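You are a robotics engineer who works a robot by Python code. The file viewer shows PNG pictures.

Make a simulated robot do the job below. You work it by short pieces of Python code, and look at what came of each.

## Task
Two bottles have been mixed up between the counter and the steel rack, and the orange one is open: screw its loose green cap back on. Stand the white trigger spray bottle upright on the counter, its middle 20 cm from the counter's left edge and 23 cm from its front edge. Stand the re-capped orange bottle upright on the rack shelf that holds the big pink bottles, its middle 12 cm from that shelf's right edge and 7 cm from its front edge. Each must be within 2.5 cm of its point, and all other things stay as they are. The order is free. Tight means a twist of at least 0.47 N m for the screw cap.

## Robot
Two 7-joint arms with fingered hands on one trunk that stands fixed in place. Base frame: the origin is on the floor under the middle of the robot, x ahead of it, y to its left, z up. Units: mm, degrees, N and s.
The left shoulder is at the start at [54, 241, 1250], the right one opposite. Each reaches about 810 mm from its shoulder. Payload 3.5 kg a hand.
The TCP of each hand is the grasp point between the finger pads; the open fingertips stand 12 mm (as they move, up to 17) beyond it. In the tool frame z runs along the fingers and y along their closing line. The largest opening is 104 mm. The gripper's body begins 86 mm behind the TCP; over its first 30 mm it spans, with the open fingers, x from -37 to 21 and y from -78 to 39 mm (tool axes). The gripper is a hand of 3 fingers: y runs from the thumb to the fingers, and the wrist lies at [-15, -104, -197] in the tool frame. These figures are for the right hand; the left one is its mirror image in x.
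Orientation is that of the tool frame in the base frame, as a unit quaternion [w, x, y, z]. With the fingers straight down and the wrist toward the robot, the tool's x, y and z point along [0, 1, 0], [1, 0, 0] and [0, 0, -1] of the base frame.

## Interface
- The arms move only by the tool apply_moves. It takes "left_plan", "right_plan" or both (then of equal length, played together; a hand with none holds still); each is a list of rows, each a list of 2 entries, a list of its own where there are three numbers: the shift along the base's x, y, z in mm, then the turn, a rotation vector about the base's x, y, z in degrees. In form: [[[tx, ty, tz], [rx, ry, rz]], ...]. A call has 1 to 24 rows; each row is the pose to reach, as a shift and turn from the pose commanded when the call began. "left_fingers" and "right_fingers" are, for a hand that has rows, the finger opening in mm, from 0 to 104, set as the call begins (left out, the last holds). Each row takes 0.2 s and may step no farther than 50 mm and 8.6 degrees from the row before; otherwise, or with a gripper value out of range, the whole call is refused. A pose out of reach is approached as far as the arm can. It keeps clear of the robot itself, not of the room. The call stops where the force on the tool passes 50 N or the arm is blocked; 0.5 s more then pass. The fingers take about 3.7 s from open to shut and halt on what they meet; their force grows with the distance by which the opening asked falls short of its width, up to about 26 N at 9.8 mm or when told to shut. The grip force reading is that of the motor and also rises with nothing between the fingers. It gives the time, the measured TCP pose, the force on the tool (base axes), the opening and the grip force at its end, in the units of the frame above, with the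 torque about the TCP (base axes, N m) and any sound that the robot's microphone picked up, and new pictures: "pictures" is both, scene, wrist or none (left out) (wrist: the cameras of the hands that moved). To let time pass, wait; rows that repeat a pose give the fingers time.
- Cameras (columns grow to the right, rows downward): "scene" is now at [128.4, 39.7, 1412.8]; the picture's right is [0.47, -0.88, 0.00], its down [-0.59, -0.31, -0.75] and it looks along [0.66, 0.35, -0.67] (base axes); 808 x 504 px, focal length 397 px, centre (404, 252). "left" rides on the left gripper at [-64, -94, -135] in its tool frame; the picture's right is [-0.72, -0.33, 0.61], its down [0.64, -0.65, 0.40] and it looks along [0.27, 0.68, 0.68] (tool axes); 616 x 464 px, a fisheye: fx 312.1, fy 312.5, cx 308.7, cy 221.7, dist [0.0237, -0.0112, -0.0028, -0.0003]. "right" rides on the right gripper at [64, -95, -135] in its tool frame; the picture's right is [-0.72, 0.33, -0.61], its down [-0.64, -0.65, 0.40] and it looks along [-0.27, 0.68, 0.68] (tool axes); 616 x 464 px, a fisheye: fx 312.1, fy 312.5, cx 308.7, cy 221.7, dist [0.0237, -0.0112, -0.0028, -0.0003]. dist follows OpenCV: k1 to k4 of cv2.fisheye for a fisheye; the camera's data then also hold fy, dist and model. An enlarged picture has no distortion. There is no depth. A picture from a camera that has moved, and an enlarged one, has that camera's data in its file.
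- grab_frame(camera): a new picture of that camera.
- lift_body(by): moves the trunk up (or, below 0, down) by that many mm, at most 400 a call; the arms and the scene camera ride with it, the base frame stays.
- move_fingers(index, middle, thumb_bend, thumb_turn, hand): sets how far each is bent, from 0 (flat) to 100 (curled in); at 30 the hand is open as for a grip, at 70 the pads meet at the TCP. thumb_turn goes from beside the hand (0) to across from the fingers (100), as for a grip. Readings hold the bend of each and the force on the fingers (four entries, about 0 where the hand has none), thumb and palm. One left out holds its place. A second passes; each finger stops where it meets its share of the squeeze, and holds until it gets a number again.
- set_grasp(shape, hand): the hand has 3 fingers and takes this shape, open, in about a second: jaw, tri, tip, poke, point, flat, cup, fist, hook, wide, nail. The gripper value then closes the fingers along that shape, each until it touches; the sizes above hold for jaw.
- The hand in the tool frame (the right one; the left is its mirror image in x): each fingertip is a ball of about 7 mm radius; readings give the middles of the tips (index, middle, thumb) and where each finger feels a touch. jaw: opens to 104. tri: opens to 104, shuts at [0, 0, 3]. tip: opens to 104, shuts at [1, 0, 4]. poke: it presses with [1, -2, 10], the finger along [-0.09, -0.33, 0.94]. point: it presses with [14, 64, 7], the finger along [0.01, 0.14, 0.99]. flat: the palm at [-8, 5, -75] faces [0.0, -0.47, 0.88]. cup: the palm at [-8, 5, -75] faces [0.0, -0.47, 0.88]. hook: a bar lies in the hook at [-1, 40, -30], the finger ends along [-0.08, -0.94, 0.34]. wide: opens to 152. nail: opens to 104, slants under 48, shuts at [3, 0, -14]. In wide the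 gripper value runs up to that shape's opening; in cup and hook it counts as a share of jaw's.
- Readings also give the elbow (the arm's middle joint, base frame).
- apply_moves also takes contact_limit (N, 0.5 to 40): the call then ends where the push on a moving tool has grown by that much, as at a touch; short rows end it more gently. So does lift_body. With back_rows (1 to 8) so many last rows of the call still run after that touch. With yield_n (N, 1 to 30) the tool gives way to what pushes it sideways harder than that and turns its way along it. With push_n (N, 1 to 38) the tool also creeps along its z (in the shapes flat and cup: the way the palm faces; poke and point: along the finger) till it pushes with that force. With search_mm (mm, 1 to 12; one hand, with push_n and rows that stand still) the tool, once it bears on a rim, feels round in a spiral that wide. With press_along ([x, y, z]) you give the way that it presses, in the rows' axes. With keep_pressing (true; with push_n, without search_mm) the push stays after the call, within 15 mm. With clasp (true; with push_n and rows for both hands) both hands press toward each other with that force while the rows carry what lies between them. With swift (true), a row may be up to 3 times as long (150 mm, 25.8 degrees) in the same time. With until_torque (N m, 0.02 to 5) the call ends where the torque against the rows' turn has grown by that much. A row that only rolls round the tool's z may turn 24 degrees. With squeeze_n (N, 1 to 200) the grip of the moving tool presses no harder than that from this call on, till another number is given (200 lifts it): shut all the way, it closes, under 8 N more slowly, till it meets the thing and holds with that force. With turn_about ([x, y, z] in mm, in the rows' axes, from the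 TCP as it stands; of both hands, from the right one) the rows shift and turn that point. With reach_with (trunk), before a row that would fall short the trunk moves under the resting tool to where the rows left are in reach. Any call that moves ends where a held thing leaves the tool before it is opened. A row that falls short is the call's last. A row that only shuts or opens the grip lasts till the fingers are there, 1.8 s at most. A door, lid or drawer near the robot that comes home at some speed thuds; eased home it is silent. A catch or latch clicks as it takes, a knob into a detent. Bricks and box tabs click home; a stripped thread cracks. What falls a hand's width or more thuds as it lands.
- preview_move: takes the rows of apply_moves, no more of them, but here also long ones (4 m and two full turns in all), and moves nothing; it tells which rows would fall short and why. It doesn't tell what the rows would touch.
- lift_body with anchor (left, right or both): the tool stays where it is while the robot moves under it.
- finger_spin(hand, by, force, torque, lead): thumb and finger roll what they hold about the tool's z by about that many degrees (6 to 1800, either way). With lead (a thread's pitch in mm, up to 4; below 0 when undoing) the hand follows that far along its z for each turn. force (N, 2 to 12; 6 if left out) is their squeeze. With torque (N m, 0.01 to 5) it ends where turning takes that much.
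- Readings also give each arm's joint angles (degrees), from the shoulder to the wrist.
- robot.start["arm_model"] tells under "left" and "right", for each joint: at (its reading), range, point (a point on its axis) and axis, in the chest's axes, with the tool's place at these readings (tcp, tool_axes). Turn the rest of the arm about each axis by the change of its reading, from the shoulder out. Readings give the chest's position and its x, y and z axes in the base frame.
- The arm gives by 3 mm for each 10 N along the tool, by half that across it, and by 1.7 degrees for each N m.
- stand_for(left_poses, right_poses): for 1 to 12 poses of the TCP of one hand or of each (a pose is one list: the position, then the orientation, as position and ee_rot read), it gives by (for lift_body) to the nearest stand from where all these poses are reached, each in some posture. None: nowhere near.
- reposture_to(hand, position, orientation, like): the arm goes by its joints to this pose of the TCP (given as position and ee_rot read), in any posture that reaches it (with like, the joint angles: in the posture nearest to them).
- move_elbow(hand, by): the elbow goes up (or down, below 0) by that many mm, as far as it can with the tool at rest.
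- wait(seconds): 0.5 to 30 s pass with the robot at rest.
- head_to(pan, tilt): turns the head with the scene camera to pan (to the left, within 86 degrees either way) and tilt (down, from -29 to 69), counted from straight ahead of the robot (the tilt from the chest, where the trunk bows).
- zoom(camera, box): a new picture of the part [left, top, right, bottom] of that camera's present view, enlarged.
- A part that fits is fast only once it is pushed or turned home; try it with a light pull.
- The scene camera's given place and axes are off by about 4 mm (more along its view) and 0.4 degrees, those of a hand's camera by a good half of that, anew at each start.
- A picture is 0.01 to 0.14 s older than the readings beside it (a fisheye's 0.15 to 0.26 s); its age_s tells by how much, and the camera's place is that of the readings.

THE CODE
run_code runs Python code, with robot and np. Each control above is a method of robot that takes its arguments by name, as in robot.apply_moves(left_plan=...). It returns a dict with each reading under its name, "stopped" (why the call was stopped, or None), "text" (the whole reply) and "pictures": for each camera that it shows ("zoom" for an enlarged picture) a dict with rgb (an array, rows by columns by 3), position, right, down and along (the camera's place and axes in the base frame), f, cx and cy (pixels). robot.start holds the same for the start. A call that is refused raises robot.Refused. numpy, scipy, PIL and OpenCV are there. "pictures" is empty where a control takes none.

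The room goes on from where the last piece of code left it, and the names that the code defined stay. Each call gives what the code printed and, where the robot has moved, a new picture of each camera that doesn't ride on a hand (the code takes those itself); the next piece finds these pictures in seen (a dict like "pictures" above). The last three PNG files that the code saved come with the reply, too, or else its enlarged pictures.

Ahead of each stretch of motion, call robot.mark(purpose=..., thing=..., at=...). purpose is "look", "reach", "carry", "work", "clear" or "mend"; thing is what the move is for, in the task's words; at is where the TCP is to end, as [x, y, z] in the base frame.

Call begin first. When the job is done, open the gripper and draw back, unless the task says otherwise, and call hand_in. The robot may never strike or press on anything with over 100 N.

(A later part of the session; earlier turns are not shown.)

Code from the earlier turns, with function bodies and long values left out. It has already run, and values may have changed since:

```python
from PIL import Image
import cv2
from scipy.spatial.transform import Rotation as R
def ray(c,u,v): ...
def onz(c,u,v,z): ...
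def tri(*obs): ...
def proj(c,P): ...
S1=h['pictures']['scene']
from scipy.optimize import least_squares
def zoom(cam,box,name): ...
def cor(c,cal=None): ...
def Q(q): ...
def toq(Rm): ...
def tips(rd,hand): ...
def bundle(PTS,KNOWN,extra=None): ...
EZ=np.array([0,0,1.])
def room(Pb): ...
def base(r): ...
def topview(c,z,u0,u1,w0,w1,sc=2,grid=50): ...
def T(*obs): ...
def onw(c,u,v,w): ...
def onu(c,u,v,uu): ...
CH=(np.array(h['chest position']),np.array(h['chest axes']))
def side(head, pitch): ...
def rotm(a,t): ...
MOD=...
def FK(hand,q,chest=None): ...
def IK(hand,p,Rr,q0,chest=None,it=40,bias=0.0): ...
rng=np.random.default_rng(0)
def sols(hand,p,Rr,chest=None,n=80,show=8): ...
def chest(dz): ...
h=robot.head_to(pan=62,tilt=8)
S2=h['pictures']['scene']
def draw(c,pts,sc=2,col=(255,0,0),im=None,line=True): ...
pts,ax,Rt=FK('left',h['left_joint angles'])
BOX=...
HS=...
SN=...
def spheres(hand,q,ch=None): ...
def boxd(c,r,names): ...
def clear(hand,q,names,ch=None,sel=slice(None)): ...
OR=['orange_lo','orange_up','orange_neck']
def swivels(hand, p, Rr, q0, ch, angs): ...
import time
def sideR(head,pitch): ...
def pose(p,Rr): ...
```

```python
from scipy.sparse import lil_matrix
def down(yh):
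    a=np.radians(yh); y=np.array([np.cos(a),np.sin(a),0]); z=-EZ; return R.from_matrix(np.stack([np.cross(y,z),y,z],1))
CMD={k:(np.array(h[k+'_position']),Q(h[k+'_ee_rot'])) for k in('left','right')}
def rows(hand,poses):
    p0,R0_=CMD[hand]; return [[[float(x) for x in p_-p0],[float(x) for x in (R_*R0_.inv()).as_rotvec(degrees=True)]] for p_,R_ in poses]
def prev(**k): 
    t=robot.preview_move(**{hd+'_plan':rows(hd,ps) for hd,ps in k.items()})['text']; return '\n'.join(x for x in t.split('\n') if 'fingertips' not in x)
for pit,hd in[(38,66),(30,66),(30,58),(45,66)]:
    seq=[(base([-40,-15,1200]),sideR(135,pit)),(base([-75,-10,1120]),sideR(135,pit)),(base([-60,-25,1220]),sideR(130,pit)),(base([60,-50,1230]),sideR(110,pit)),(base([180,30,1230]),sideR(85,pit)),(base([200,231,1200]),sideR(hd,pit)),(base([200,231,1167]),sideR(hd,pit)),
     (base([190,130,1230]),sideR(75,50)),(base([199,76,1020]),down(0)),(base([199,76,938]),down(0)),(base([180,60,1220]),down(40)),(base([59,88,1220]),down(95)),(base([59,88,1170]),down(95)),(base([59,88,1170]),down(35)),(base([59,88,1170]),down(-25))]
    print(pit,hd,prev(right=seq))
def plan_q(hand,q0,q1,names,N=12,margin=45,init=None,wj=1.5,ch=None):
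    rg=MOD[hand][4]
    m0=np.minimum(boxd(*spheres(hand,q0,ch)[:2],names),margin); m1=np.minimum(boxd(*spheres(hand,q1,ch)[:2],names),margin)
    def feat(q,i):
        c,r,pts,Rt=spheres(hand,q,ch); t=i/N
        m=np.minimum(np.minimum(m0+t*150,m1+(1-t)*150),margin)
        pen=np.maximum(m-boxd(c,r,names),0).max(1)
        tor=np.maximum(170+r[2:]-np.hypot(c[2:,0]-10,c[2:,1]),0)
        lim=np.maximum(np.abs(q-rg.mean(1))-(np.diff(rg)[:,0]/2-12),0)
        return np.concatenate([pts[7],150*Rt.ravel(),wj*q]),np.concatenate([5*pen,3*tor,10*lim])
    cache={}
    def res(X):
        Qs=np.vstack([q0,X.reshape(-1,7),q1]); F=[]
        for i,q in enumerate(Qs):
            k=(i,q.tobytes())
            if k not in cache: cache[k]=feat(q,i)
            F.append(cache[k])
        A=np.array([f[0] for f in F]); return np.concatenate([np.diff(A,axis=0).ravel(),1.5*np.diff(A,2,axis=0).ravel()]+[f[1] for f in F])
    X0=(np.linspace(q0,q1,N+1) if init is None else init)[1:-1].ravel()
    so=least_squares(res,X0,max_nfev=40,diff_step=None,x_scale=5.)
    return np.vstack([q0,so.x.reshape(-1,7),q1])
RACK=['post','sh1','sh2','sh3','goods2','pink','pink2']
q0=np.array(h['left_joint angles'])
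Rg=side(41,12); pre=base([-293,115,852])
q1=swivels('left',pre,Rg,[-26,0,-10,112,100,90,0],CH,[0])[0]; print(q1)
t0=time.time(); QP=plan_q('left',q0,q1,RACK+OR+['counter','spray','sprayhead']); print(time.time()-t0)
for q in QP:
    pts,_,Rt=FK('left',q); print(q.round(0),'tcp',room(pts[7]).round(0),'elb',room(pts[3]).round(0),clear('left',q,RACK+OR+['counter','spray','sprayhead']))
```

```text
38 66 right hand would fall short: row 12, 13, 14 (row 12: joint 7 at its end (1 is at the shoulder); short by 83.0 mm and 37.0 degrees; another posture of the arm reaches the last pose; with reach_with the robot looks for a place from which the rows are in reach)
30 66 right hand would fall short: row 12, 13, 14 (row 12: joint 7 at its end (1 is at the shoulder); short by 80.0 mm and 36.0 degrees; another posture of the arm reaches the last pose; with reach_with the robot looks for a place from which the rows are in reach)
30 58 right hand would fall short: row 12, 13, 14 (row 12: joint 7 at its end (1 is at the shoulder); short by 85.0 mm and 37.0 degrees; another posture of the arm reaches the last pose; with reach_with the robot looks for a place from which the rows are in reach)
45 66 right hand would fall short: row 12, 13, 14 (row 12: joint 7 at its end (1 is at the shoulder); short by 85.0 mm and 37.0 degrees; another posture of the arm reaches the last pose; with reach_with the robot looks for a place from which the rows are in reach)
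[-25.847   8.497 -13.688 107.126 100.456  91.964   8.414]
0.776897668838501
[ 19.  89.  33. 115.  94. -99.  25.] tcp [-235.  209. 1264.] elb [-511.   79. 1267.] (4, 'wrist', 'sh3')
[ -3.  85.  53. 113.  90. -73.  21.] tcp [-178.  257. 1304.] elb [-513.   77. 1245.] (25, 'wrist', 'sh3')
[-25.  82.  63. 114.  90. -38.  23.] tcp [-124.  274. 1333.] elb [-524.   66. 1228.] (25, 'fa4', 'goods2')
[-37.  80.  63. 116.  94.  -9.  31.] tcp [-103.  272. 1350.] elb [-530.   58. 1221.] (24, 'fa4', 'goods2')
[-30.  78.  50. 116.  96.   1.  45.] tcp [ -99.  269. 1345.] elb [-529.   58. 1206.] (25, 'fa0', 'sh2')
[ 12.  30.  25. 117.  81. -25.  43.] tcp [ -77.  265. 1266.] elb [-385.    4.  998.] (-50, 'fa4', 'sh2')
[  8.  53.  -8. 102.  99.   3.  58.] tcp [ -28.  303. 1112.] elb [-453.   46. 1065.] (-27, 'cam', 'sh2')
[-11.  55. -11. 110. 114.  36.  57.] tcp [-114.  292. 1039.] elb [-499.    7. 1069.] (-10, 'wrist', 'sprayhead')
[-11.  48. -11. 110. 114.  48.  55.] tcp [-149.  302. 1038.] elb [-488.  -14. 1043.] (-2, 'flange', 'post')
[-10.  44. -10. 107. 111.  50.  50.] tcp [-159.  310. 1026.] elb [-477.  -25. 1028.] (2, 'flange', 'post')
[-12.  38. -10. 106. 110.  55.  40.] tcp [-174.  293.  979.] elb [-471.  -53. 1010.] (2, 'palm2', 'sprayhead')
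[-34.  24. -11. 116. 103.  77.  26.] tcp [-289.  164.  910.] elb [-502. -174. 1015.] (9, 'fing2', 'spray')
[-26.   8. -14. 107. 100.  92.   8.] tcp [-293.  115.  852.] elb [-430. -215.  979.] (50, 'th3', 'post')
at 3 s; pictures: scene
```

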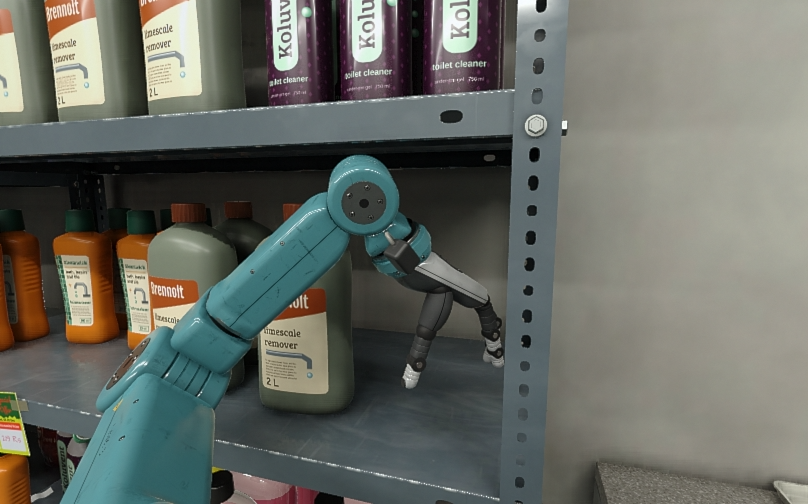

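```python
BOX['rackall']=([-1200,143,0],[0,900,2000])
def plan_q(hand,q0,q1,names,N=12,margin=45,init=None,wj=1.5,ch=None,rate=500,torso=150):
    rg=MOD[hand][4]
    m0=np.minimum(boxd(*spheres(hand,q0,ch)[:2],names),margin); m1=np.minimum(boxd(*spheres(hand,q1,ch)[:2],names),margin)
    def feat(q,i):
        c,r,pts,Rt=spheres(hand,q,ch); t=i/N
        m=np.minimum(np.minimum(m0+t*np.where(m0<0,rate,200),m1+(1-t)*200),margin)
        pen=np.maximum(m-boxd(c,r,names),0).max(1)
        tor=np.maximum(torso+r[3:]-np.hypot(c[3:,0]-10,c[3:,1]),0)
        lim=np.maximum(np.abs(q-rg.mean(1))-(np.diff(rg)[:,0]/2-12),0)
        return np.concatenate([pts[7],150*Rt.ravel(),wj*q]),np.concatenate([5*pen,3*tor,10*lim])
    cache={}
    def res(X):
        Qs=np.vstack([q0,X.reshape(-1,7),q1]); F=[]
        for i,q in enumerate(Qs):
            k=(i,q.tobytes())
            if k not in cache: cache[k]=feat(q,i)
            F.append(cache[k])
        A=np.array([f[0] for f in F]); return np.concatenate([np.diff(A,axis=0).ravel(),1.5*np.diff(A,2,axis=0).ravel()]+[f[1] for f in F])
    X0=(np.linspace(q0,q1,N+1) if init is None else init)[1:-1].ravel()
    so=least_squares(res,X0,max_nfev=150,x_scale=5.); print('cost',so.cost)
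    return np.vstack([q0,so.x.reshape(-1,7),q1])
ALL=RACK+OR+['counter','spray','sprayhead']
for qm in([0,65,-70,125,100,-20,10],[40,70,-60,125,100,-60,10]):
    init=np.vstack([np.linspace(q0,qm,7)[:-1],np.linspace(qm,q1,7)])
    QP=plan_q('left',q0,q1,ALL+['rackall'],init=init)
    for q in QP:
        pts,_,Rt=FK('left',q); print(q.round(0),'tcp',room(pts[7]).round(0),'elb',room(pts[3]).round(0),'wr',room(pts[5]).round(0),clear('left',q,ALL))
```

```text
cost 70160.26360726579
[ 19.  89.  33. 115.  94. -99.  25.] tcp [-235.  209. 1264.] elb [-511.   79. 1267.] wr [-320.  145. 1461.] (4, 'wrist', 'sh3')
[ -11.   67.   78.  126.  102. -104.   25.] tcp [-278.  148. 1235.] elb [-529.   40. 1157.] wr [-416.  102. 1405.] (40, 'fa0', 'sh2')
[ -24.   48.   96.  132.  115. -100.   21.] tcp [-314.   90. 1205.] elb [-548.  -44. 1092.] wr [-486.   61. 1344.] (43, 'fing2', 'sh2')
[-33.  27.  99. 134. 124. -96.  11.] tcp [-337.   44. 1162.] elb [-541. -148. 1052.] wr [-531.   24. 1272.] (42, 'fing2', 'sh2')
[-40.  10.  92. 134. 125. -90.   1.] tcp [-343.   19. 1107.] elb [-514. -241. 1045.] wr [-548.   -7. 1195.] (42, 'knuckle', 'sh2')
[-46.  -2.  79. 133. 120. -80.  -6.] tcp [-334.   15. 1048.] elb [-490. -300. 1057.] wr [-539.  -32. 1123.] (53, 'knuckle', 'sh2')
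[-51.  -8.  63. 132. 113. -65.  -9.] tcp [-315.   19.  988.] elb [-471. -336. 1073.] wr [-512.  -59. 1060.] (69, 'fing2', 'sprayhead')
[-55. -12.  47. 130. 106. -46.  -9.] tcp [-293.   25.  932.] elb [-458. -356. 1085.] wr [-471.  -87. 1008.] (62, 'fing2', 'sprayhead')
[-58. -13.  31. 129. 100. -22.  -7.] tcp [-274.   32.  887.] elb [-451. -366. 1092.] wr [-419. -117.  970.] (62, 'fing2', 'sprayhead')
[-58. -12.  16. 128.  95.   5.  -3.] tcp [-265.   40.  860.] elb [-449. -366. 1090.] wr [-361. -143.  945.] (73, 'fing2', 'spray')
[-53.  -8.   3. 124.  92.  35.   1.] tcp [-269.   53.  849.] elb [-452. -345. 1067.] wr [-304. -154.  925.] (72, 'fing2', 'spray')
[-41.  -0.  -6. 117.  94.  64.   4.] tcp [-280.   82.  848.] elb [-449. -293. 1022.] wr [-252. -134.  902.] (60, 'fing2', 'spray')
[-26.   8. -14. 107. 100.  92.   8.] tcp [-293.  115.  852.] elb [-430. -215.  979.] wr [-202.  -88.  878.] (50, 'th3', 'post')
cost 158783.94777098316
[ 19.  89.  33. 115.  94. -99.  25.] tcp [-235.  209. 1264.] elb [-511.   79. 1267.] wr [-320.  145. 1461.] (4, 'wrist', 'sh3')
[ 18. 114.  25. 136. 112. -68.  40.] tcp [-136.   67. 1237.] elb [-506.   40. 1383.] wr [-231.   30. 1436.] (32, 'palm2', 'post')
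[ 12. 113.  18. 144. 107. -47.  44.] tcp [ -93.   22. 1184.] elb [-496.   53. 1379.] wr [-217.   30. 1370.] (65, 'flange', 'post')
[-15.  66.  23. 147.  82. -50.  33.] tcp [ -78.   15. 1089.] elb [-520.   39. 1136.] wr [-254.   62. 1219.] (35, 'fa1', 'sh2')
[-27.  45.  14. 140.  76. -37.  15.] tcp [ -71.   19. 1011.] elb [-528.  -56. 1059.] wr [-274.   53. 1099.] (44, 'fing2', 'orange_lo')
[-36.  34.   7. 135.  75. -19.   6.] tcp [-76.  17. 960.] elb [-535. -127. 1046.] wr [-291.    8. 1020.] (47, 'knuckle', 'post')
[-43.  28.   0. 131.  73.   0.   2.] tcp [-93.  18. 929.] elb [-537. -179. 1050.] wr [-302.  -47.  974.] (46, 'knuckle', 'post')
[-47.  22.  -7. 128.  72.  19.   1.] tcp [-119.   20.  909.] elb [-533. -216. 1055.] wr [-304. -100.  945.] (49, 'fing1', 'post')
[-48.  17. -13. 124.  72.  37.   2.] tcp [-150.   25.  895.] elb [-522. -243. 1053.] wr [-295. -143.  924.] (45, 'fing2', 'post')
[-46.  13. -17. 119.  75.  53.   3.] tcp [-184.   35.  883.] elb [-504. -258. 1043.] wr [-277. -167.  908.] (53, 'fing2', 'post')
[-42.  10. -19. 115.  81.  68.   5.] tcp [-220.   52.  872.] elb [-482. -260. 1026.] wr [-252. -169.  895.] (62, 'fing2', 'sprayhead')
[-35.   9. -17. 111.  90.  80.   7.] tcp [-256.   81.  862.] elb [-458. -244. 1002.] wr [-227. -140.  884.] (56, 'fing2', 'sprayhead')
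[-26.   8. -14. 107. 100.  92.   8.] tcp [-293.  115.  852.] elb [-430. -215.  979.] wr [-202.  -88.  878.] (50, 'th3', 'post')
at 3 s; pictures: none, as the robot has not moved
```

```python
from scipy.interpolate import CubicSpline, PchipInterpolator
from scipy.spatial.transform import RotationSpline, Slerp
def resample(ps,Rs,smm=42,sdeg=7.8,n=None,ease=True):
    ps=np.array(ps); d=np.maximum(np.linalg.norm(np.diff(ps,axis=0),axis=1)/smm,np.degrees((Rs[1:]*Rs[:-1].inv()).magnitude())/sdeg)+1e-9
    S=np.concatenate([[0],np.cumsum(d)])
    if n is None: n=max(1,int(np.ceil(S[-1]+(1.0 if ease else 0))))
    w=np.ones(n)
    if ease and n>2: w[0]=w[-1]=.5
    t=np.minimum(np.cumsum(w)/w.sum()*S[-1],S[-1]); sl=Slerp(S,Rs)
    return [(np.array([np.interp(x,S,ps[:,k]) for k in range(3)]),sl(x)) for x in t]
def qpath(hand,QP,end=None,**k):
    qs=CubicSpline(np.arange(len(QP)),QP)(np.linspace(0,len(QP)-1,200)); F=[FK(hand,q) for q in qs]
    ps=np.array([f[0][7] for f in F]); ps+=np.linspace(1,0,200)[:,None]*(CMD[hand][0]-ps[0])
    return resample(ps,R.from_matrix([f[2] for f in F]),**k)
def sim(hand,q,poses,names,bias=0,rest=None,kr=0,verbose=False,ch=None,sel=slice(None)):
    worst=(999,); pp,_,Rt=FK(hand,q,ch); pa,Ra=pp[7],R.from_matrix(Rt); em=0; out=[]
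    for i,(p_,R_) in enumerate(poses):
        for t in(.5,1):
            qq=q if rest is None else q+kr*(rest-q)
            q,e,pts=IK(hand,pa+(p_-pa)*t,R.from_rotvec((R_*Ra.inv()).as_rotvec()*t)*Ra,qq,ch,bias=bias); em=max(em,e)
        pa,Ra=p_,R_; c=clear(hand,q,names,ch,sel); out.append(q)
        if i>1 or len(poses)<3: worst=min(worst,c+(i,))
        if verbose: print(i,q.round(0),'tcp',room(pts[7]).round(0),'elb',room(pts[3]).round(0),c,round(e))
    print('bias',bias,'kr',kr,'end',q.round(0),'elbow',room(pts[3]).round(0),'worst',worst,'err',round(em))
    return out
qm=[0,65,-70,125,100,-20,10]
QP=plan_q('left',q0,q1,ALL+['rackall'],init=np.vstack([np.linspace(q0,qm,7)[:-1],np.linspace(qm,q1,7)]))
PA=qpath('left',QP); print(len(PA))
sim('left',q0,PA,ALL,verbose=True)
for b in(2,8,20): sim('left',q0,PA,ALL,bias=b)
for kr in(.02,.1,.5): sim('left',q0,PA,ALL,rest=q0,kr=kr); sim('left',q0,PA,ALL,rest=MOD['left'][4].mean(1),kr=kr)
print(prev(left=PA[:24]))
print(prev(left=PA[1::2]+PA[-1:]))
```

```text
cost 70160.26360726579
25
0 [  21.   83.   36.  118.   93. -103.   25.] tcp [-238.  195. 1259.] elb [-505.   84. 1235.] (13, 'wrist', 'sh3') 0
1 [  23.   68.   48.  123.   93. -114.   26.] tcp [-259.  169. 1246.] elb [-483.   88. 1168.] (-4, 'elbow', 'sh2') 0
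2 [   9.   61.   68.  127.   99. -115.   27.] tcp [-285.  141. 1231.] elb [-495.   60. 1129.] (18, 'fa0', 'sh2') 0
3 [   1.   53.   81.  131.  107. -115.   27.] tcp [-305.  109. 1216.] elb [-499.   29. 1091.] (44, 'fa1', 'sh2') 0
4 [  -4.   44.   91.  133.  114. -115.   27.] tcp [-321.   77. 1196.] elb [-496.   -8. 1054.] (39, 'fing2', 'sh2') 0
5 [  -8.   33.   98.  134.  119. -115.   24.] tcp [-335.   49. 1170.] elb [-487.  -57. 1020.] (39, 'fing2', 'sh2') 0
6 [ -11.   22.  101.  134.  120. -115.   20.] tcp [-343.   29. 1136.] elb [-467. -111.  992.] (42, 'knuckle', 'sh2') 0
7 [ -13.   11.  101.  134.  117. -115.   15.] tcp [-343.   18. 1100.] elb [-437. -156.  974.] (43, 'knuckle', 'sh2') 0
8 [ -11.    2.  100.  133.  111. -115.   11.] tcp [-338.   16. 1064.] elb [-401. -188.  963.] (46, 'knuckle', 'sh2') 0
9 [  -9.   -7.   99.  132.  103. -114.    7.] tcp [-329.   16. 1028.] elb [-363. -210.  957.] (65, 'knuckle', 'sh2') 0
10 [  -7.  -14.   99.  132.   95. -112.    2.] tcp [-317.   19.  994.] elb [-324. -229.  957.] (69, 'fing2', 'sprayhead') 0
11 [  -4.  -21.   99.  131.   88. -108.   -2.] tcp [-305.   22.  963.] elb [-288. -244.  962.] (65, 'fing2', 'sprayhead') 0
12 [  10.  -23.  109.  129.   77. -115.   -6.] tcp [-299.   30.  934.] elb [-236. -205.  961.] (57, 'fing2', 'sprayhead') 8
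13 [  18.  -23.  116.  125.   68. -115.  -11.] tcp [-298.   43.  907.] elb [-209. -179.  965.] (45, 'fing2', 'sprayhead') 23
14 [  35.  -23.  134.  125.   56. -115.  -25.] tcp [-286.   50.  877.] elb [-152. -129.  992.] (50, 'fing2', 'sprayhead') 25
15 [  46.  -23.  147.  128.   52. -115.  -32.] tcp [-270.   39.  870.] elb [-121. -104. 1017.] (65, 'fing2', 'sprayhead') 6
16 [  46.  -23.  147.  126.   52. -111.  -31.] tcp [-274.   47.  862.] elb [-120. -103. 1018.] (63, 'fing2', 'spray') 17
17 [  47.  -23.  147.  124.   53. -107.  -29.] tcp [-281.   59.  853.] elb [-118. -101. 1020.] (54, 'fing2', 'spray') 33
18 [  47.  -23.  147.  122.   54. -102.  -28.] tcp [-290.   71.  846.] elb [-117. -100. 1021.] (45, 'fing2', 'spray') 48
19 [ 48. -23. 147. 120.  57. -96. -28.] tcp [-300.   85.  842.] elb [-115.  -98. 1023.] (38, 'fing2', 'spray') 60
20 [ 49. -23. 147. 116.  61. -90. -29.] tcp [-309.  102.  837.] elb [-113.  -96. 1026.] (35, 'fing2', 'spray') 69
21 [ 49. -23. 147. 110.  68. -83. -33.] tcp [-318.  120.  832.] elb [-110.  -93. 1028.] (39, 'fing2', 'spray') 75
22 [ 50. -23. 147. 102.  80. -76. -42.] tcp [-323.  137.  825.] elb [-108.  -91. 1031.] (28, 'fing2', 'pink') 77
23 [ 52. -23. 147.  91.  97. -72. -58.] tcp [-322.  149.  819.] elb [-104.  -87. 1036.] (26, 'fing2', 'pink') 75
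24 [ 53. -23. 147.  86. 105. -70. -65.] tcp [-320.  153.  820.] elb [-100.  -83. 1041.] (19, 'th3', 'spray') 71
bias 0 kr 0 end [ 53. -23. 147.  86. 105. -70. -65.] elbow [-100.  -83. 1041.] worst (18, 'fa0', 'sh2', 2) err 77
bias 2 kr 0 end [ 53. -23. 147.  86. 105. -70. -65.] elbow [-100.  -83. 1041.] worst (18, 'fa0', 'sh2', 2) err 77
bias 8 kr 0 end [-27. -16.   7. 107.  82.  65.   8.] elbow [-347. -300.  989.] worst (18, 'fa0', 'sh2', 2) err 0
bias 20 kr 0 end [-28.  -6.  -2. 107.  90.  76.   7.] elbow [-387. -270.  982.] worst (17, 'fa0', 'sh2', 2) err 0
bias 0 kr 0.02 end [ 53. -23. 147.  86. 105. -70. -65.] elbow [-100.  -83. 1041.] worst (17, 'fa0', 'sh2', 2) err 77
bias 0 kr 0.02 end [ 53. -23. 147.  86. 105. -70. -65.] elbow [-100.  -83. 1041.] worst (17, 'fa0', 'sh2', 2) err 77
bias 0 kr 0.1 end [ 53. -23. 147.  86. 105. -70. -65.] elbow [-100.  -83. 1041.] worst (17, 'fa0', 'sh2', 2) err 77
bias 0 kr 0.1 end [-26. -23.  13. 107.  77.  58.   9.] elbow [-318. -314.  995.] worst (17, 'fa0', 'sh2', 2) err 0
bias 0 kr 0.5 end [-26. -23.  13. 107.  77.  58.   9.] elbow [-318. -314.  995.] worst (17, 'fa0', 'sh2', 2) err 1
bias 0 kr 0.5 end [-27. -23.  11. 115. -91. -59. 172.] elbow [-318. -311.  994.] worst (18, 'fa0', 'sh2', 2) err 88
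left hand would fall short: row 11, 20 (row 11: the arm would meet the robot's body; short by 28.0 mm and 6.0 degrees; another posture of the arm reaches the last pose; with reach_with the robot looks for a place from which the rows are in reach)
left hand would fall short: row 6, 10 (row 6: the arm would meet the robot's body; short by 65.0 mm and 15.0 degrees; another posture of the arm reaches the last pose; with reach_with the robot looks for a place from which the rows are in reach)
at 3 s; pictures: scene
```

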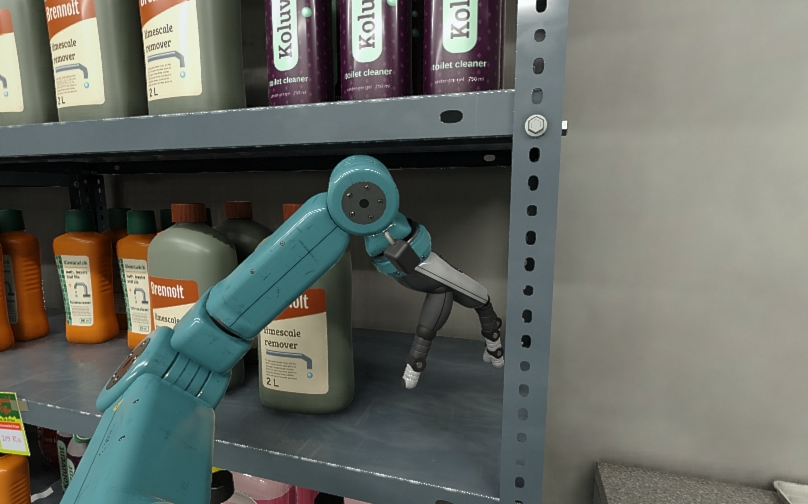

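```python
def plan_mn(hand,q0,goal,names,init,margin=45,wj=1.5,ch=None,rate=450,torso=140,qend=None,nfev=80,extra=None):
    rg=MOD[hand][4]; N=len(init)-1; gp,gR=goal[0],goal[1].as_matrix()
    m0=np.minimum(boxd(*spheres(hand,q0,ch)[:2],names),margin); m1=np.minimum(boxd(*spheres(hand,init[-1],ch)[:2],names),margin)
    def feat(q,i):
        c,r,pts,Rt=spheres(hand,q,ch); t=i/N; ax=FK(hand,q,ch)[1]
        J=np.vstack([np.cross(ax,pts[7]-pts[:7]).T,200*ax.T]); n=np.linalg.svd(J)[2][6]
        m=np.minimum(np.minimum(m0+t*np.where(m0<0,rate,120),m1+(1-t)*200),margin)
        pen=np.maximum(m-boxd(c,r,names),0).max(1)
        tor=np.maximum(torso+r[2:]-np.hypot(c[2:,0]-10,c[2:,1]),0)
        lim=np.maximum(np.abs(q-rg.mean(1))-(np.diff(rg)[:,0]/2-np.array([10,15,10,6,10,12,10])),0)
        e=[8*pen,3*tor,30*lim]
        if extra: e.append(extra(t,pts,Rt))
        if i==N: e+=[30*(pts[7]-gp),30*150*(Rt-gR).ravel(),.5*(q-init[-1])]
        return np.concatenate([pts[7],150*Rt.ravel(),wj*q]),np.concatenate(e),n
    cache={}
    def res(X):
        Qs=np.vstack([q0,X.reshape(-1,7)]); F=[]
        for i,q in enumerate(Qs):
            k=(i,q.tobytes())
            if k not in cache: cache[k]=feat(q,i)
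            F.append(cache[k])
        A=np.array([f[0] for f in F]); n=np.array([f[2] for f in F]); dq=np.diff(Qs,axis=0)
        ns=.5*(n[1:]*(n[1:]*dq).sum(1)[:,None]+n[:-1]*(n[:-1]*dq).sum(1)[:,None])
        return np.concatenate([np.diff(A,axis=0).ravel(),1.5*np.diff(A,2,axis=0).ravel(),40*ns.ravel()]+[f[1] for f in F])
    so=least_squares(res,init[1:].ravel(),max_nfev=nfev,x_scale=5.)
    return so.cost,np.vstack([q0,so.x.reshape(-1,7)])
def show(hand,QP,names):
    for q in QP:
        pts,_,Rt=FK(hand,q); print(q.round(0),'tcp',room(pts[7]).round(0),'elb',room(pts[3]).round(0),'wr',room(pts[5]).round(0),clear(hand,q,names))
BOX['rhand']=([10,-150,1265],[150,30,1530])
t0=time.time(); RES=[]
for qm in([-30,45,10,135,80,-30,15],[-50,60,10,125,80,-30,15],[-50,30,50,130,110,-60,0],[0,65,-70,125,100,-20,10]):
    init=np.vstack([np.linspace(q0,qm,8)[:-1],np.linspace(qm,q1,8)])
    c_,Q_=plan_mn('left',q0,(pre,Rg),ALL+['rackall','rhand'],init); RES.append((c_,Q_)); print(c_,time.time()-t0); show('left',Q_,ALL)
```

```text
74003297178 2.448188304901123
[ 19.  89.  33. 115.  94. -99.  25.] tcp [-235.  209. 1264.] elb [-511.   79. 1267.] wr [-320.  145. 1461.] (4, 'wrist', 'sh3')
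[ 13.  92.  29. 141. 107. -74.  39.] tcp [-133.   47. 1201.] elb [-509.   79. 1276.] wr [-254.   52. 1389.] (37, 'palm2', 'post')
[ -6.  60.  12. 144.  91. -52.  20.] tcp [ -67.  -19. 1087.] elb [-499.   36. 1100.] wr [-239.   68. 1199.] (36, 'fa1', 'sh2')
[-14.  44.  -3. 139.  83. -39.   3.] tcp [ -32.  -56. 1017.] elb [-491.  -35. 1033.] wr [-225.   34. 1086.] (44, 'fing1', 'orange_up')
[-22.  34.  -8. 135.  78. -28.  -7.] tcp [-19. -69. 979.] elb [-494.  -97. 1013.] wr [-228.   -8. 1027.] (54, 'fing1', 'orange_lo')
[-30.  28. -10. 133.  79. -17. -17.] tcp [-21. -67. 957.] elb [-502. -145. 1014.] wr [-241.  -46.  993.] (56, 'fing1', 'orange_lo')
[-35.  26. -13. 132.  84.  -4. -25.] tcp [-32. -55. 945.] elb [-512. -171. 1023.] wr [-252.  -75.  976.] (45, 'fing2', 'counter')
[-41.  20. -13. 132.  82.   5. -27.] tcp [-48. -39. 937.] elb [-511. -213. 1031.] wr [-259. -107.  970.] (45, 'fing2', 'counter')
[-43.  20. -17. 130.  75.  22. -20.] tcp [-72. -22. 928.] elb [-516. -222. 1039.] wr [-263. -135.  957.] (65, 'fing2', 'counter')
[-44.  18. -20. 125.  67.  37. -10.] tcp [-104.   -5.  917.] elb [-513. -235. 1041.] wr [-266. -158.  934.] (79, 'fing2', 'post')
[-44.  14. -20. 119.  65.  50.  -1.] tcp [-142.   14.  905.] elb [-501. -253. 1038.] wr [-265. -173.  910.] (60, 'fing2', 'post')
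[-43.   8. -18. 114.  66.  60.   5.] tcp [-181.   34.  892.] elb [-481. -271. 1030.] wr [-257. -176.  891.] (58, 'fing2', 'post')
[-40.   2. -13. 111.  71.  66.   9.] tcp [-220.   58.  879.] elb [-453. -284. 1019.] wr [-241. -165.  879.] (57, 'fing2', 'sprayhead')
[-35.  -4.  -7. 109.  79.  70.  10.] tcp [-258.   85.  865.] elb [-418. -289. 1003.] wr [-222. -135.  875.] (51, 'fing2', 'sprayhead')
[-28.  -9.   1. 107.  88.  73.   7.] tcp [-293.  115.  852.] elb [-377. -279.  984.] wr [-202.  -88.  878.] (50, 'th3', 'post')
179504.73883654375 5.22565770149231
[ 19.  89.  33. 115.  94. -99.  25.] tcp [-235.  209. 1264.] elb [-511.   79. 1267.] wr [-320.  145. 1461.] (4, 'wrist', 'sh3')
[ 13.  92.  29. 141. 107. -74.  39.] tcp [-133.   47. 1201.] elb [-509.   79. 1276.] wr [-254.   52. 1389.] (37, 'palm2', 'post')
[ -6.  60.  12. 144.  91. -52.  20.] tcp [ -67.  -19. 1087.] elb [-499.   36. 1100.] wr [-239.   68. 1199.] (36, 'fa1', 'sh2')
[-14.  44.  -3. 139.  83. -39.   3.] tcp [ -32.  -56. 1017.] elb [-491.  -35. 1033.] wr [-225.   34. 1086.] (44, 'fing1', 'orange_up')
[-22.  34.  -8. 135.  78. -28.  -7.] tcp [-19. -69. 979.] elb [-494.  -97. 1013.] wr [-228.   -8. 1027.] (54, 'fing1', 'orange_lo')
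[-30.  28. -10. 133.  79. -17. -17.] tcp [-21. -67. 957.] elb [-502. -145. 1014.] wr [-241.  -46.  993.] (56, 'fing1', 'orange_lo')
[-35.  26. -13. 132.  84.  -4. -25.] tcp [-32. -55. 945.] elb [-512. -171. 1023.] wr [-252.  -75.  976.] (45, 'fing2', 'counter')
[-41.  20. -13. 132.  82.   5. -27.] tcp [-48. -39. 937.] elb [-511. -213. 1031.] wr [-259. -107.  970.] (45, 'fing2', 'counter')
[-43.  20. -17. 130.  75.  22. -20.] tcp [-72. -22. 928.] elb [-516. -222. 1039.] wr [-263. -135.  957.] (65, 'fing2', 'counter')
[-44.  18. -20. 125.  67.  37. -10.] tcp [-104.   -5.  917.] elb [-513. -235. 1041.] wr [-266. -158.  934.] (79, 'fing2', 'post')
[-44.  14. -20. 119.  65.  50.  -1.] tcp [-142.   14.  905.] elb [-501. -253. 1038.] wr [-265. -173.  910.] (60, 'fing2', 'post')
[-43.   8. -18. 114.  66.  60.   5.] tcp [-181.   34.  892.] elb [-481. -271. 1030.] wr [-257. -176.  891.] (58, 'fing2', 'post')
[-40.   2. -13. 111.  71.  66.   9.] tcp [-220.   58.  879.] elb [-453. -284. 1019.] wr [-241. -165.  879.] (57, 'fing2', 'sprayhead')
[-35.  -4.  -7. 109.  79.  70.  10.] tcp [-257.   85.  865.] elb [-418. -289. 1003.] wr [-222. -135.  875.] (51, 'fing2', 'sprayhead')
[-28.  -9.   1. 107.  88.  73.   7.] tcp [-293.  115.  852.] elb [-377. -279.  984.] wr [-202.  -88.  878.] (50, 'th3', 'post')
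495722.99305239075 6.533511161804199
[ 19.  89.  33. 115.  94. -99.  25.] tcp [-235.  209. 1264.] elb [-511.   79. 1267.] wr [-320.  145. 1461.] (4, 'wrist', 'sh3')
[  24.   82.   45.  128.   86. -104.   54.] tcp [-228.  177. 1313.] elb [-506.   83. 1233.] wr [-349.   65. 1464.] (33, 'elbow', 'sh2')
[ 20.  43.  62. 144.  78. -99.  48.] tcp [-209.  158. 1271.] elb [-424.   56. 1056.] wr [-396.   53. 1335.] (14, 'fing2', 'post')
[ 24.  27.  25. 149.  70. -76.  39.] tcp [ -40.   57. 1255.] elb [-338.   32. 1007.] wr [-263.   56. 1275.] (31, 'palm1', 'post')
[ 12.   6.  10. 141.  62. -51.  15.] tcp [  34.   47. 1222.] elb [-295.  -77.  955.] wr [-184.   53. 1177.] (39, 'wrist', 'post')
[ -5.  -1.   7. 139.  82. -35. -12.] tcp [  21.   28. 1186.] elb [-329. -167.  947.] wr [-185.   19. 1099.] (39, 'fing2', 'orange_neck')
[-20.  -7.  11. 139. 103. -36. -25.] tcp [ -22.   13. 1141.] elb [-362. -246.  967.] wr [-222.  -17. 1046.] (42, 'fing2', 'orange_neck')
[-31.  -9.  15. 137. 114. -38. -20.] tcp [ -64.   13. 1101.] elb [-393. -285.  991.] wr [-263.  -38. 1012.] (45, 'knuckle', 'post')
[-41.  -8.  14. 137. 117. -30.  -7.] tcp [ -96.   18. 1060.] elb [-425. -314. 1022.] wr [-291.  -69.  996.] (44, 'knuckle', 'post')
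[-49.  -0.   9. 138. 113. -12.   9.] tcp [-119.   28. 1013.] elb [-476. -309. 1052.] wr [-306.  -93.  994.] (44, 'fing1', 'post')
[-55.   9.   4. 138. 116.   4.  15.] tcp [-149.   32.  967.] elb [-517. -288. 1076.] wr [-321. -109.  988.] (44, 'fing2', 'post')
[-56.  15.  -1. 137. 124.  23.  12.] tcp [-182.   45.  924.] elb [-538. -266. 1086.] wr [-321. -119.  986.] (44, 'fing2', 'post')
[-53.   9.  -4. 137. 124.  42.   2.] tcp [-219.   60.  892.] elb [-509. -287. 1067.] wr [-293. -130.  982.] (68, 'fing2', 'sprayhead')
[-43.  -4.  -4. 127. 108.  57.  -0.] tcp [-256.   86.  868.] elb [-440. -309. 1027.] wr [-246. -123.  947.] (55, 'fing2', 'spray')
[-28.  -9.   1. 107.  88.  73.   7.] tcp [-293.  115.  852.] elb [-375. -281.  984.] wr [-202.  -88.  878.] (50, 'th3', 'post')
206288.80545003933 8.487520694732666
[ 19.  89.  33. 115.  94. -99.  25.] tcp [-235.  209. 1264.] elb [-511.   79. 1267.] wr [-320.  145. 1461.] (4, 'wrist', 'sh3')
[ 16. 107.  37. 134. 117. -79.  45.] tcp [-152.   45. 1264.] elb [-510.   54. 1355.] wr [-253.   23. 1462.] (38, 'knuckle', 'post')
[  6. 110.  36. 141. 120. -57.  53.] tcp [ -95.  -19. 1228.] elb [-492.   63. 1368.] wr [-220.   15. 1411.] (82, 'wrist', 'post')
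[-21.  68.  13. 144. 100. -31.  27.] tcp [ -60.  -33. 1096.] elb [-526.   36. 1143.] wr [-249.   64. 1168.] (34, 'wrist', 'sh2')
[-27.  51.  -3. 139.  92. -18.  15.] tcp [ -47.  -43. 1021.] elb [-532.  -38. 1074.] wr [-259.   19. 1057.] (44, 'fing2', 'orange_lo')
[-34.  41.  -7. 135.  86.  -8.  11.] tcp [-49. -41. 978.] elb [-536. -101. 1052.] wr [-270.  -26. 1005.] (46, 'fing2', 'orange_lo')
[-39.  36. -10. 133.  93.   3.   3.] tcp [-63. -29. 952.] elb [-542. -133. 1054.] wr [-283.  -58.  979.] (45, 'fing2', 'counter')
[-43.  34. -13. 133. 102.  16.  -5.] tcp [-82. -13. 933.] elb [-548. -152. 1060.] wr [-291.  -86.  971.] (62, 'fing2', 'counter')
[-46.  29. -14. 134. 106.  26. -11.] tcp [-105.    3.  919.] elb [-545. -185. 1060.] wr [-289. -114.  970.] (63, 'fing1', 'post')
[-48.  21. -15. 133. 104.  35. -14.] tcp [-131.   17.  907.] elb [-531. -228. 1056.] wr [-281. -138.  968.] (52, 'fing2', 'post')
[-48.  12. -15. 131.  99.  43. -12.] tcp [-161.   30.  895.] elb [-508. -266. 1051.] wr [-267. -155.  960.] (46, 'fing2', 'post')
[-47.   5. -14. 127.  94.  52.  -8.] tcp [-192.   44.  884.] elb [-479. -293. 1043.] wr [-251. -163.  946.] (63, 'fing2', 'post')
[-43.  -1. -11. 122.  90.  59.  -2.] tcp [-225.   61.  872.] elb [-447. -305. 1028.] wr [-233. -156.  926.] (62, 'fing2', 'sprayhead')
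[-37.  -6.  -6. 115.  88.  67.   3.] tcp [-259.   87.  862.] elb [-414. -299. 1007.] wr [-217. -129.  902.] (57, 'fing2', 'spray')
[-28.  -8.   0. 107.  88.  74.   7.] tcp [-293.  115.  852.] elb [-378. -278.  984.] wr [-202.  -88.  878.] (50, 'th3', 'post')
at 3 s; pictures: none, as the robot has not moved
```

```python
def bFK(hand,q,ch=None):
    pts0,ax0,Rt0,at,_=MOD[hand]; cp,ca=ch or CH; B=len(q); Rc=np.tile(np.array(ca).T,(B,1,1)); tc=np.tile(cp,(B,1)); pts=np.zeros((B,8,3)); ax=np.zeros((B,7,3))
    for i in range(7):
        pts[:,i]=Rc@pts0[i]+tc; ax[:,i]=Rc@ax0[i]; a=ax0[i]; K=np.array([[0,-a[2],a[1]],[a[2],0,-a[0]],[-a[1],a[0],0]]); t=np.radians(q[:,i]-at[i])[:,None,None]
        Rc=Rc@(np.eye(3)+np.sin(t)*K+(1-np.cos(t))*(K@K)); tc=pts[:,i]-Rc@pts0[i]
    pts[:,7]=Rc@pts0[7]+tc
    return pts,ax,Rc@Rt0
RAD=np.concatenate([[55,55,60,52,42,35,35,35],HS[:,3]])
def bsph(hand,pts,Rt):
    H=HS[:,:3]*([-1,1,1] if hand=='right' else 1)
    a=[pts[:,1]+(pts[:,3]-pts[:,1])*t for t in(.5,.75,1)]+[(pts[:,3]+pts[:,4])/2]+[pts[:,4]+(pts[:,5]-pts[:,4])*t for t in(0,.25,.5,.75)]
    return np.concatenate([np.stack(a,1),pts[:,7:8]+np.einsum('bij,kj->bki',Rt,H)],1)
def bbox(c,names):
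    c=room(c); lo=np.array([BOX[n][0] for n in names]); hi=np.array([BOX[n][1] for n in names])
    d=np.maximum(lo-c[:,:,None],c[:,:,None]-hi); return (np.linalg.norm(np.maximum(d,0),axis=3)+np.minimum(d.max(3),0)).min(2)-RAD
def bstep(hand,q,p_,Rm,lam,bias,its=2,ch=None):
    rg=MOD[hand][4]
    for k in range(its):
        pts,ax,Rt=bFK(hand,q,ch)
        e=np.concatenate([p_-pts[:,7],200*R.from_matrix(Rm@Rt.transpose(0,2,1)).as_rotvec()],1)
        J=np.concatenate([np.cross(ax,pts[:,7:8]-pts[:,:7]),200*ax],2).transpose(0,2,1)
        Jp=J.transpose(0,2,1)@np.linalg.inv(J@J.transpose(0,2,1)+lam[:,None,None]**2*np.eye(6)); dq=np.degrees((Jp@e[:,:,None])[:,:,0])
        if k==0:
            g=-bias[:,None]*((q-rg.mean(1))/(np.diff(rg)[:,0]/2))**3; dq+=g-(Jp@J@g[:,:,None])[:,:,0]
        q=q+dq*np.minimum(1,15/np.maximum(1e-9,np.abs(dq).max(1)))[:,None]
    return q,np.linalg.norm(e,axis=1)
VAR=np.array([[5,0],[20,0],[10,2.5]])
def curve(X,p0,R0_,p1,R1_,n):
    B=len(X); K=X.shape[1]//6; W=np.zeros((B,K+2,6)); W[:,1:-1]=X.reshape(B,K,6); W[:,-1]=np.concatenate([p1-p0,3*(R1_*R0_.inv()).as_rotvec(degrees=True)])
    return CubicSpline(np.linspace(0,1,K+2),W,axis=1,bc_type='natural')(np.linspace(0,1,n+1))
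def cost(hand,X,q0,p0,R0_,p1,R1_,names,qgoal,n=40,margin=45,torso=135):
    C=curve(X,p0,R0_,p1,R1_,n); B=len(X); V=len(VAR); rg=MOD[hand][4]
    base_=(np.diff(C,axis=1)**2).sum((1,2))*n/1000+(np.diff(C,2,axis=1)**2).sum((1,2))*n**3/60000
    Cv=np.repeat(C,V,0); lam=np.tile(VAR[:,0],B); bias=np.tile(VAR[:,1],B); q=np.tile(q0,(B*V,1)); pen=np.zeros(B*V)
    f=bFK(hand,q[:1]); m0=bbox(bsph(hand,f[0],f[2]),names)[0]
    for i in range(1,n+1):
        qn,e=bstep(hand,q,p0+Cv[:,i,:3],(R.from_rotvec(Cv[:,i,3:]/3,degrees=True)*R0_).as_matrix(),lam,bias)
        pts,ax,Rt=bFK(hand,qn); c=bsph(hand,pts,Rt)
        pen+=(np.maximum(np.minimum(margin,m0+i*4)-bbox(c,names),0)**2).sum(1)*1.0+(np.maximum(torso+RAD[2:]-np.hypot(c[:,2:,0]-10,c[:,2:,1]),0)**2).sum(1)*.3
        pen+=(np.maximum(np.abs(qn-rg.mean(1))-(np.diff(rg)[:,0]/2-7),0)**2).sum(1)*8+((qn-q)**2).sum(1)*n/300+e**2*.1; q=qn
    pen+=((q-qgoal)**2).sum(1)*.05
    return base_+pen.reshape(B,V).mean(1)
def cma(f,x0,sig,gen=70,lamb=48):
    n=len(x0); mu=lamb//2; w=np.log(mu+.5)-np.log(np.arange(1,mu+1)); w/=w.sum(); me=1/(w**2).sum()
    cc=(4+me/n)/(n+4+2*me/n); cs=(me+2)/(n+me+5); c1=2/((n+1.3)**2+me); cm=min(1-c1,2*(me-2+1/me)/((n+2)**2+me)); ds=1+cs+2*max(0,np.sqrt((me-1)/(n+1))-1)
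    pc=np.zeros(n); ps=np.zeros(n); C=np.eye(n); m=x0.copy(); best=(1e18,m)
    for g in range(gen):
        D,Bm=np.linalg.eigh(C); D=np.sqrt(np.maximum(D,1e-12)); Z=rng.standard_normal((lamb,n)); Y=(Z*D)@Bm.T; F=f(m+sig*Y); o=np.argsort(F)[:mu]
        if F[o[0]]<best[0]: best=(F[o[0]],m+sig*Y[o[0]])
        y=w@Y[o]; m=m+sig*y; ps=(1-cs)*ps+np.sqrt(cs*(2-cs)*me)*(Bm@(w@Z[o])); pc=(1-cc)*pc+np.sqrt(cc*(2-cc)*me)*y
        C=(1-c1-cm)*C+c1*np.outer(pc,pc)+cm*(Y[o].T*w)@Y[o]; sig*=np.exp(cs/ds*(np.linalg.norm(ps)/np.sqrt(n)-1))
    return best
BOX['orange']=([31,39,912],[87,139,1176])
N1=['post','sh1','sh2','sh3','goods2','pink','counter','orange','sprayhead','spray','rhand']
p0,R0_=CMD['left']; f_=FK('left',q0); pm=f_[0][7]
def par(q):
    f=FK('left',q); return np.concatenate([f[0][7]-pm,3*(R.from_matrix(f[2])*R0_.inv()).as_rotvec(degrees=True)])
Q_=RES[0][1]; x0=np.concatenate([par(Q_[1]),par(Q_[3]),par(Q_[8]),par(Q_[11])])
t0=time.time(); bc,bx=cma(lambda X:cost('left',X,q0,pm,R0_,pre,Rg,N1,q1),x0,20,gen=60); print(bc,time.time()-t0)
def topath(bx,p0,R0_,p1,R1_,**k):
    C=curve(bx[None],p0,R0_,p1,R1_,200)[0]; return resample(p0+C[:,:3],R.from_rotvec(C[:,3:]/3,degrees=True)*R0_,**k)
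PA=topath(bx,p0,R0_,pre,Rg); print(len(PA)); sim('left',q0,PA,N1,verbose=True);
```

```text
18776.585542264977 12.242299318313599
47
0 [  21.   90.   35.  117.   95. -102.   24.] tcp [-243.  194. 1275.] elb [-512.   78. 1269.] (-5, 'wrist', 'sh3') 0
1 [  24.   91.   39.  120.  100. -107.   22.] tcp [-258.  162. 1298.] elb [-515.   73. 1279.] (11, 'wrist', 'sh3') 0
2 [  28.   94.   42.  122.  106. -110.   20.] tcp [-272.  131. 1320.] elb [-520.   66. 1295.] (24, 'knuckle', 'post') 0
3 [  31.   98.   46.  122.  113. -112.   18.] tcp [-285.   97. 1341.] elb [-527.   54. 1313.] (37, 'fing1', 'post') 0
4 [  33.  102.   49.  121.  121. -113.   17.] tcp [-295.   62. 1359.] elb [-533.   40. 1333.] (65, 'fing2', 'post') 0
5 [  35.  106.   52.  120.  131. -113.   17.] tcp [-298.   23. 1372.] elb [-537.   26. 1350.] (98, 'fing2', 'post') 0
6 [  34.  108.   52.  119.  140. -110.   20.] tcp [-290.  -12. 1374.] elb [-538.   21. 1357.] (112, 'fa1', 'sh3') 0
7 [  34.  107.   52.  120.  145. -106.   24.] tcp [-278.  -34. 1367.] elb [-536.   25. 1354.] (109, 'fa1', 'sh3') 0
8 [  32.  105.   50.  122.  149. -101.   27.] tcp [-264.  -49. 1357.] elb [-534.   34. 1344.] (105, 'fa1', 'sh3') 0
9 [ 31. 101.  49. 125. 151. -96.  31.] tcp [-249.  -62. 1346.] elb [-530.   45. 1329.] (104, 'fa2', 'sh3') 0
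10 [ 29.  97.  47. 128. 152. -91.  34.] tcp [-234.  -72. 1333.] elb [-525.   57. 1310.] (98, 'fa3', 'sh3') 0
11 [ 27.  92.  45. 132. 152. -86.  36.] tcp [-218.  -81. 1319.] elb [-519.   68. 1286.] (85, 'elbow', 'sh2') 0
12 [ 25.  87.  42. 136. 150. -81.  39.] tcp [-202.  -89. 1305.] elb [-512.   78. 1258.] (56, 'elbow', 'sh2') 0
13 [ 22.  81.  39. 140. 148. -76.  40.] tcp [-185.  -96. 1289.] elb [-503.   85. 1226.] (27, 'elbow', 'sh2') 0
14 [ 17.  75.  35. 143. 144. -71.  40.] tcp [-168. -102. 1273.] elb [-495.   85. 1191.] (5, 'elbow', 'sh2') 0
15 [  7.  74.  33. 144. 144. -64.  33.] tcp [-150. -103. 1257.] elb [-501.   77. 1180.] (8, 'elbow', 'sh2') 6
16 [-10.  78.  33. 144. 149. -53.  18.] tcp [-131. -105. 1237.] elb [-515.   70. 1198.] (22, 'elbow', 'sh2') 10
17 [-21.  84.  28. 144. 159. -43.  -1.] tcp [-113. -111. 1214.] elb [-515.   74. 1220.] (30, 'elbow', 'sh2') 8
18 [  3.  82. -10. 144. 163. -36. -12.] tcp [ -95. -119. 1190.] elb [-503.   80. 1199.] (13, 'elbow', 'sh2') 0
19 [  8.  69. -23. 139. 155. -36. -11.] tcp [ -74. -121. 1161.] elb [-486.   70. 1132.] (13, 'elbow', 'sh2') 0
20 [  5.  60. -28. 133. 153. -37. -16.] tcp [ -53. -119. 1126.] elb [-473.   48. 1084.] (42, 'elbow', 'sh2') 0
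21 [ -0.  55. -28. 128. 151. -35. -22.] tcp [ -39. -113. 1088.] elb [-475.   25. 1062.] (55, 'wrist', 'post') 0
22 [ -6.  54. -26. 128. 150. -30. -27.] tcp [ -36. -104. 1060.] elb [-488.   11. 1062.] (59, 'knuckle', 'orange') 0
23 [-12.  55. -23. 130. 149. -24. -31.] tcp [ -38.  -95. 1041.] elb [-503.    0. 1068.] (60, 'knuckle', 'orange') 0
24 [-19.  55. -19. 133. 147. -18. -35.] tcp [ -42.  -87. 1025.] elb [-517.  -11. 1075.] (63, 'fing1', 'orange') 0
25 [-25.  55. -16. 135. 144. -11. -38.] tcp [ -47.  -79. 1011.] elb [-530.  -24. 1081.] (63, 'fing1', 'orange') 0
26 [-31.  54. -13. 137. 142.  -5. -42.] tcp [-53. -71. 999.] elb [-541.  -41. 1085.] (66, 'fing2', 'orange') 0
27 [-36.  51. -11. 139. 138.   1. -45.] tcp [-60. -63. 987.] elb [-551.  -61. 1086.] (65, 'fing2', 'orange') 0
28 [-41.  47. -10. 141. 134.   6. -49.] tcp [-68. -55. 976.] elb [-558.  -88. 1084.] (68, 'fing2', 'orange') 0
29 [-45.  41.  -9. 141. 129.   9. -53.] tcp [-77. -46. 966.] elb [-561. -124. 1079.] (72, 'fing2', 'counter') 0
30 [-48.  32.  -8. 141. 123.   9. -57.] tcp [-86. -38. 955.] elb [-556. -174. 1073.] (76, 'fing2', 'counter') 0
31 [-51.  18.  -4. 139. 115.   3. -59.] tcp [-96. -30. 944.] elb [-534. -243. 1068.] (84, 'fing2', 'counter') 0
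32 [-53.  -4.   3. 136. 110. -12. -66.] tcp [-108.  -21.  933.] elb [-469. -332. 1067.] (95, 'fing1', 'post') 0
33 [-52. -21.  10. 131. 116. -24. -80.] tcp [-121.  -12.  920.] elb [-397. -379. 1072.] (86, 'fing2', 'post') 0
34 [ -51.  -23.   11.  125.  139.  -27. -102.] tcp [-136.   -2.  905.] elb [-384. -381. 1070.] (76, 'fing2', 'post') 0
35 [ -49.  -23.   12.  117.  158.  -32. -119.] tcp [-152.    7.  889.] elb [-380. -376. 1061.] (68, 'fing2', 'post') 0
36 [ -45.  -23.   16.  110.  164.  -39. -118.] tcp [-169.   18.  874.] elb [-371. -366. 1048.] (60, 'fing2', 'post') 6
37 [ -40.  -23.   21.  103.  164.  -44. -111.] tcp [-187.   29.  860.] elb [-363. -354. 1033.] (55, 'fing2', 'post') 17
38 [ -36.  -23.   26.   97.  164.  -49. -104.] tcp [-204.   40.  847.] elb [-353. -342. 1020.] (58, 'fing2', 'post') 27
39 [-32. -23.  31.  91. 164. -52. -97.] tcp [-222.   52.  835.] elb [-344. -329. 1008.] (62, 'fing2', 'spray') 37
40 [-28. -23.  36.  87. 164. -53. -92.] tcp [-240.   66.  827.] elb [-335. -318.  999.] (49, 'fing2', 'spray') 49
41 [-25. -23.  40.  85. 164. -52. -87.] tcp [-258.   83.  820.] elb [-328. -309.  993.] (34, 'fing2', 'spray') 63
42 [-24. -23.  43.  86. 164. -47. -84.] tcp [-276.  101.  818.] elb [-324. -304.  989.] (17, 'fing2', 'spray') 79
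43 [-27. -23.  41.  97. 164. -31. -78.] tcp [-292.  119.  827.] elb [-335. -316.  998.] (8, 'fing2', 'spray') 94
44 [-32. -23.  38. 111. 164.  -9. -72.] tcp [-307.  133.  843.] elb [-348. -330. 1010.] (21, 'fing2', 'spray') 106
45 [-28. -23.  13. 106.  72.  56.  13.] tcp [-288.  109.  850.] elb [-323. -320.  999.] (51, 'fing2', 'spray') 0
46 [-26. -23.  13. 107.  77.  58.   9.] tcp [-293.  115.  852.] elb [-318. -314.  995.] (50, 'th3', 'post') 0
bias 0 kr 0 end [-26. -23.  13. 107.  77.  58.   9.] elbow [-318. -314.  995.] worst (5, 'elbow', 'sh2', 14) err 106
at 3 s; pictures: none, as the robot has not moved
```

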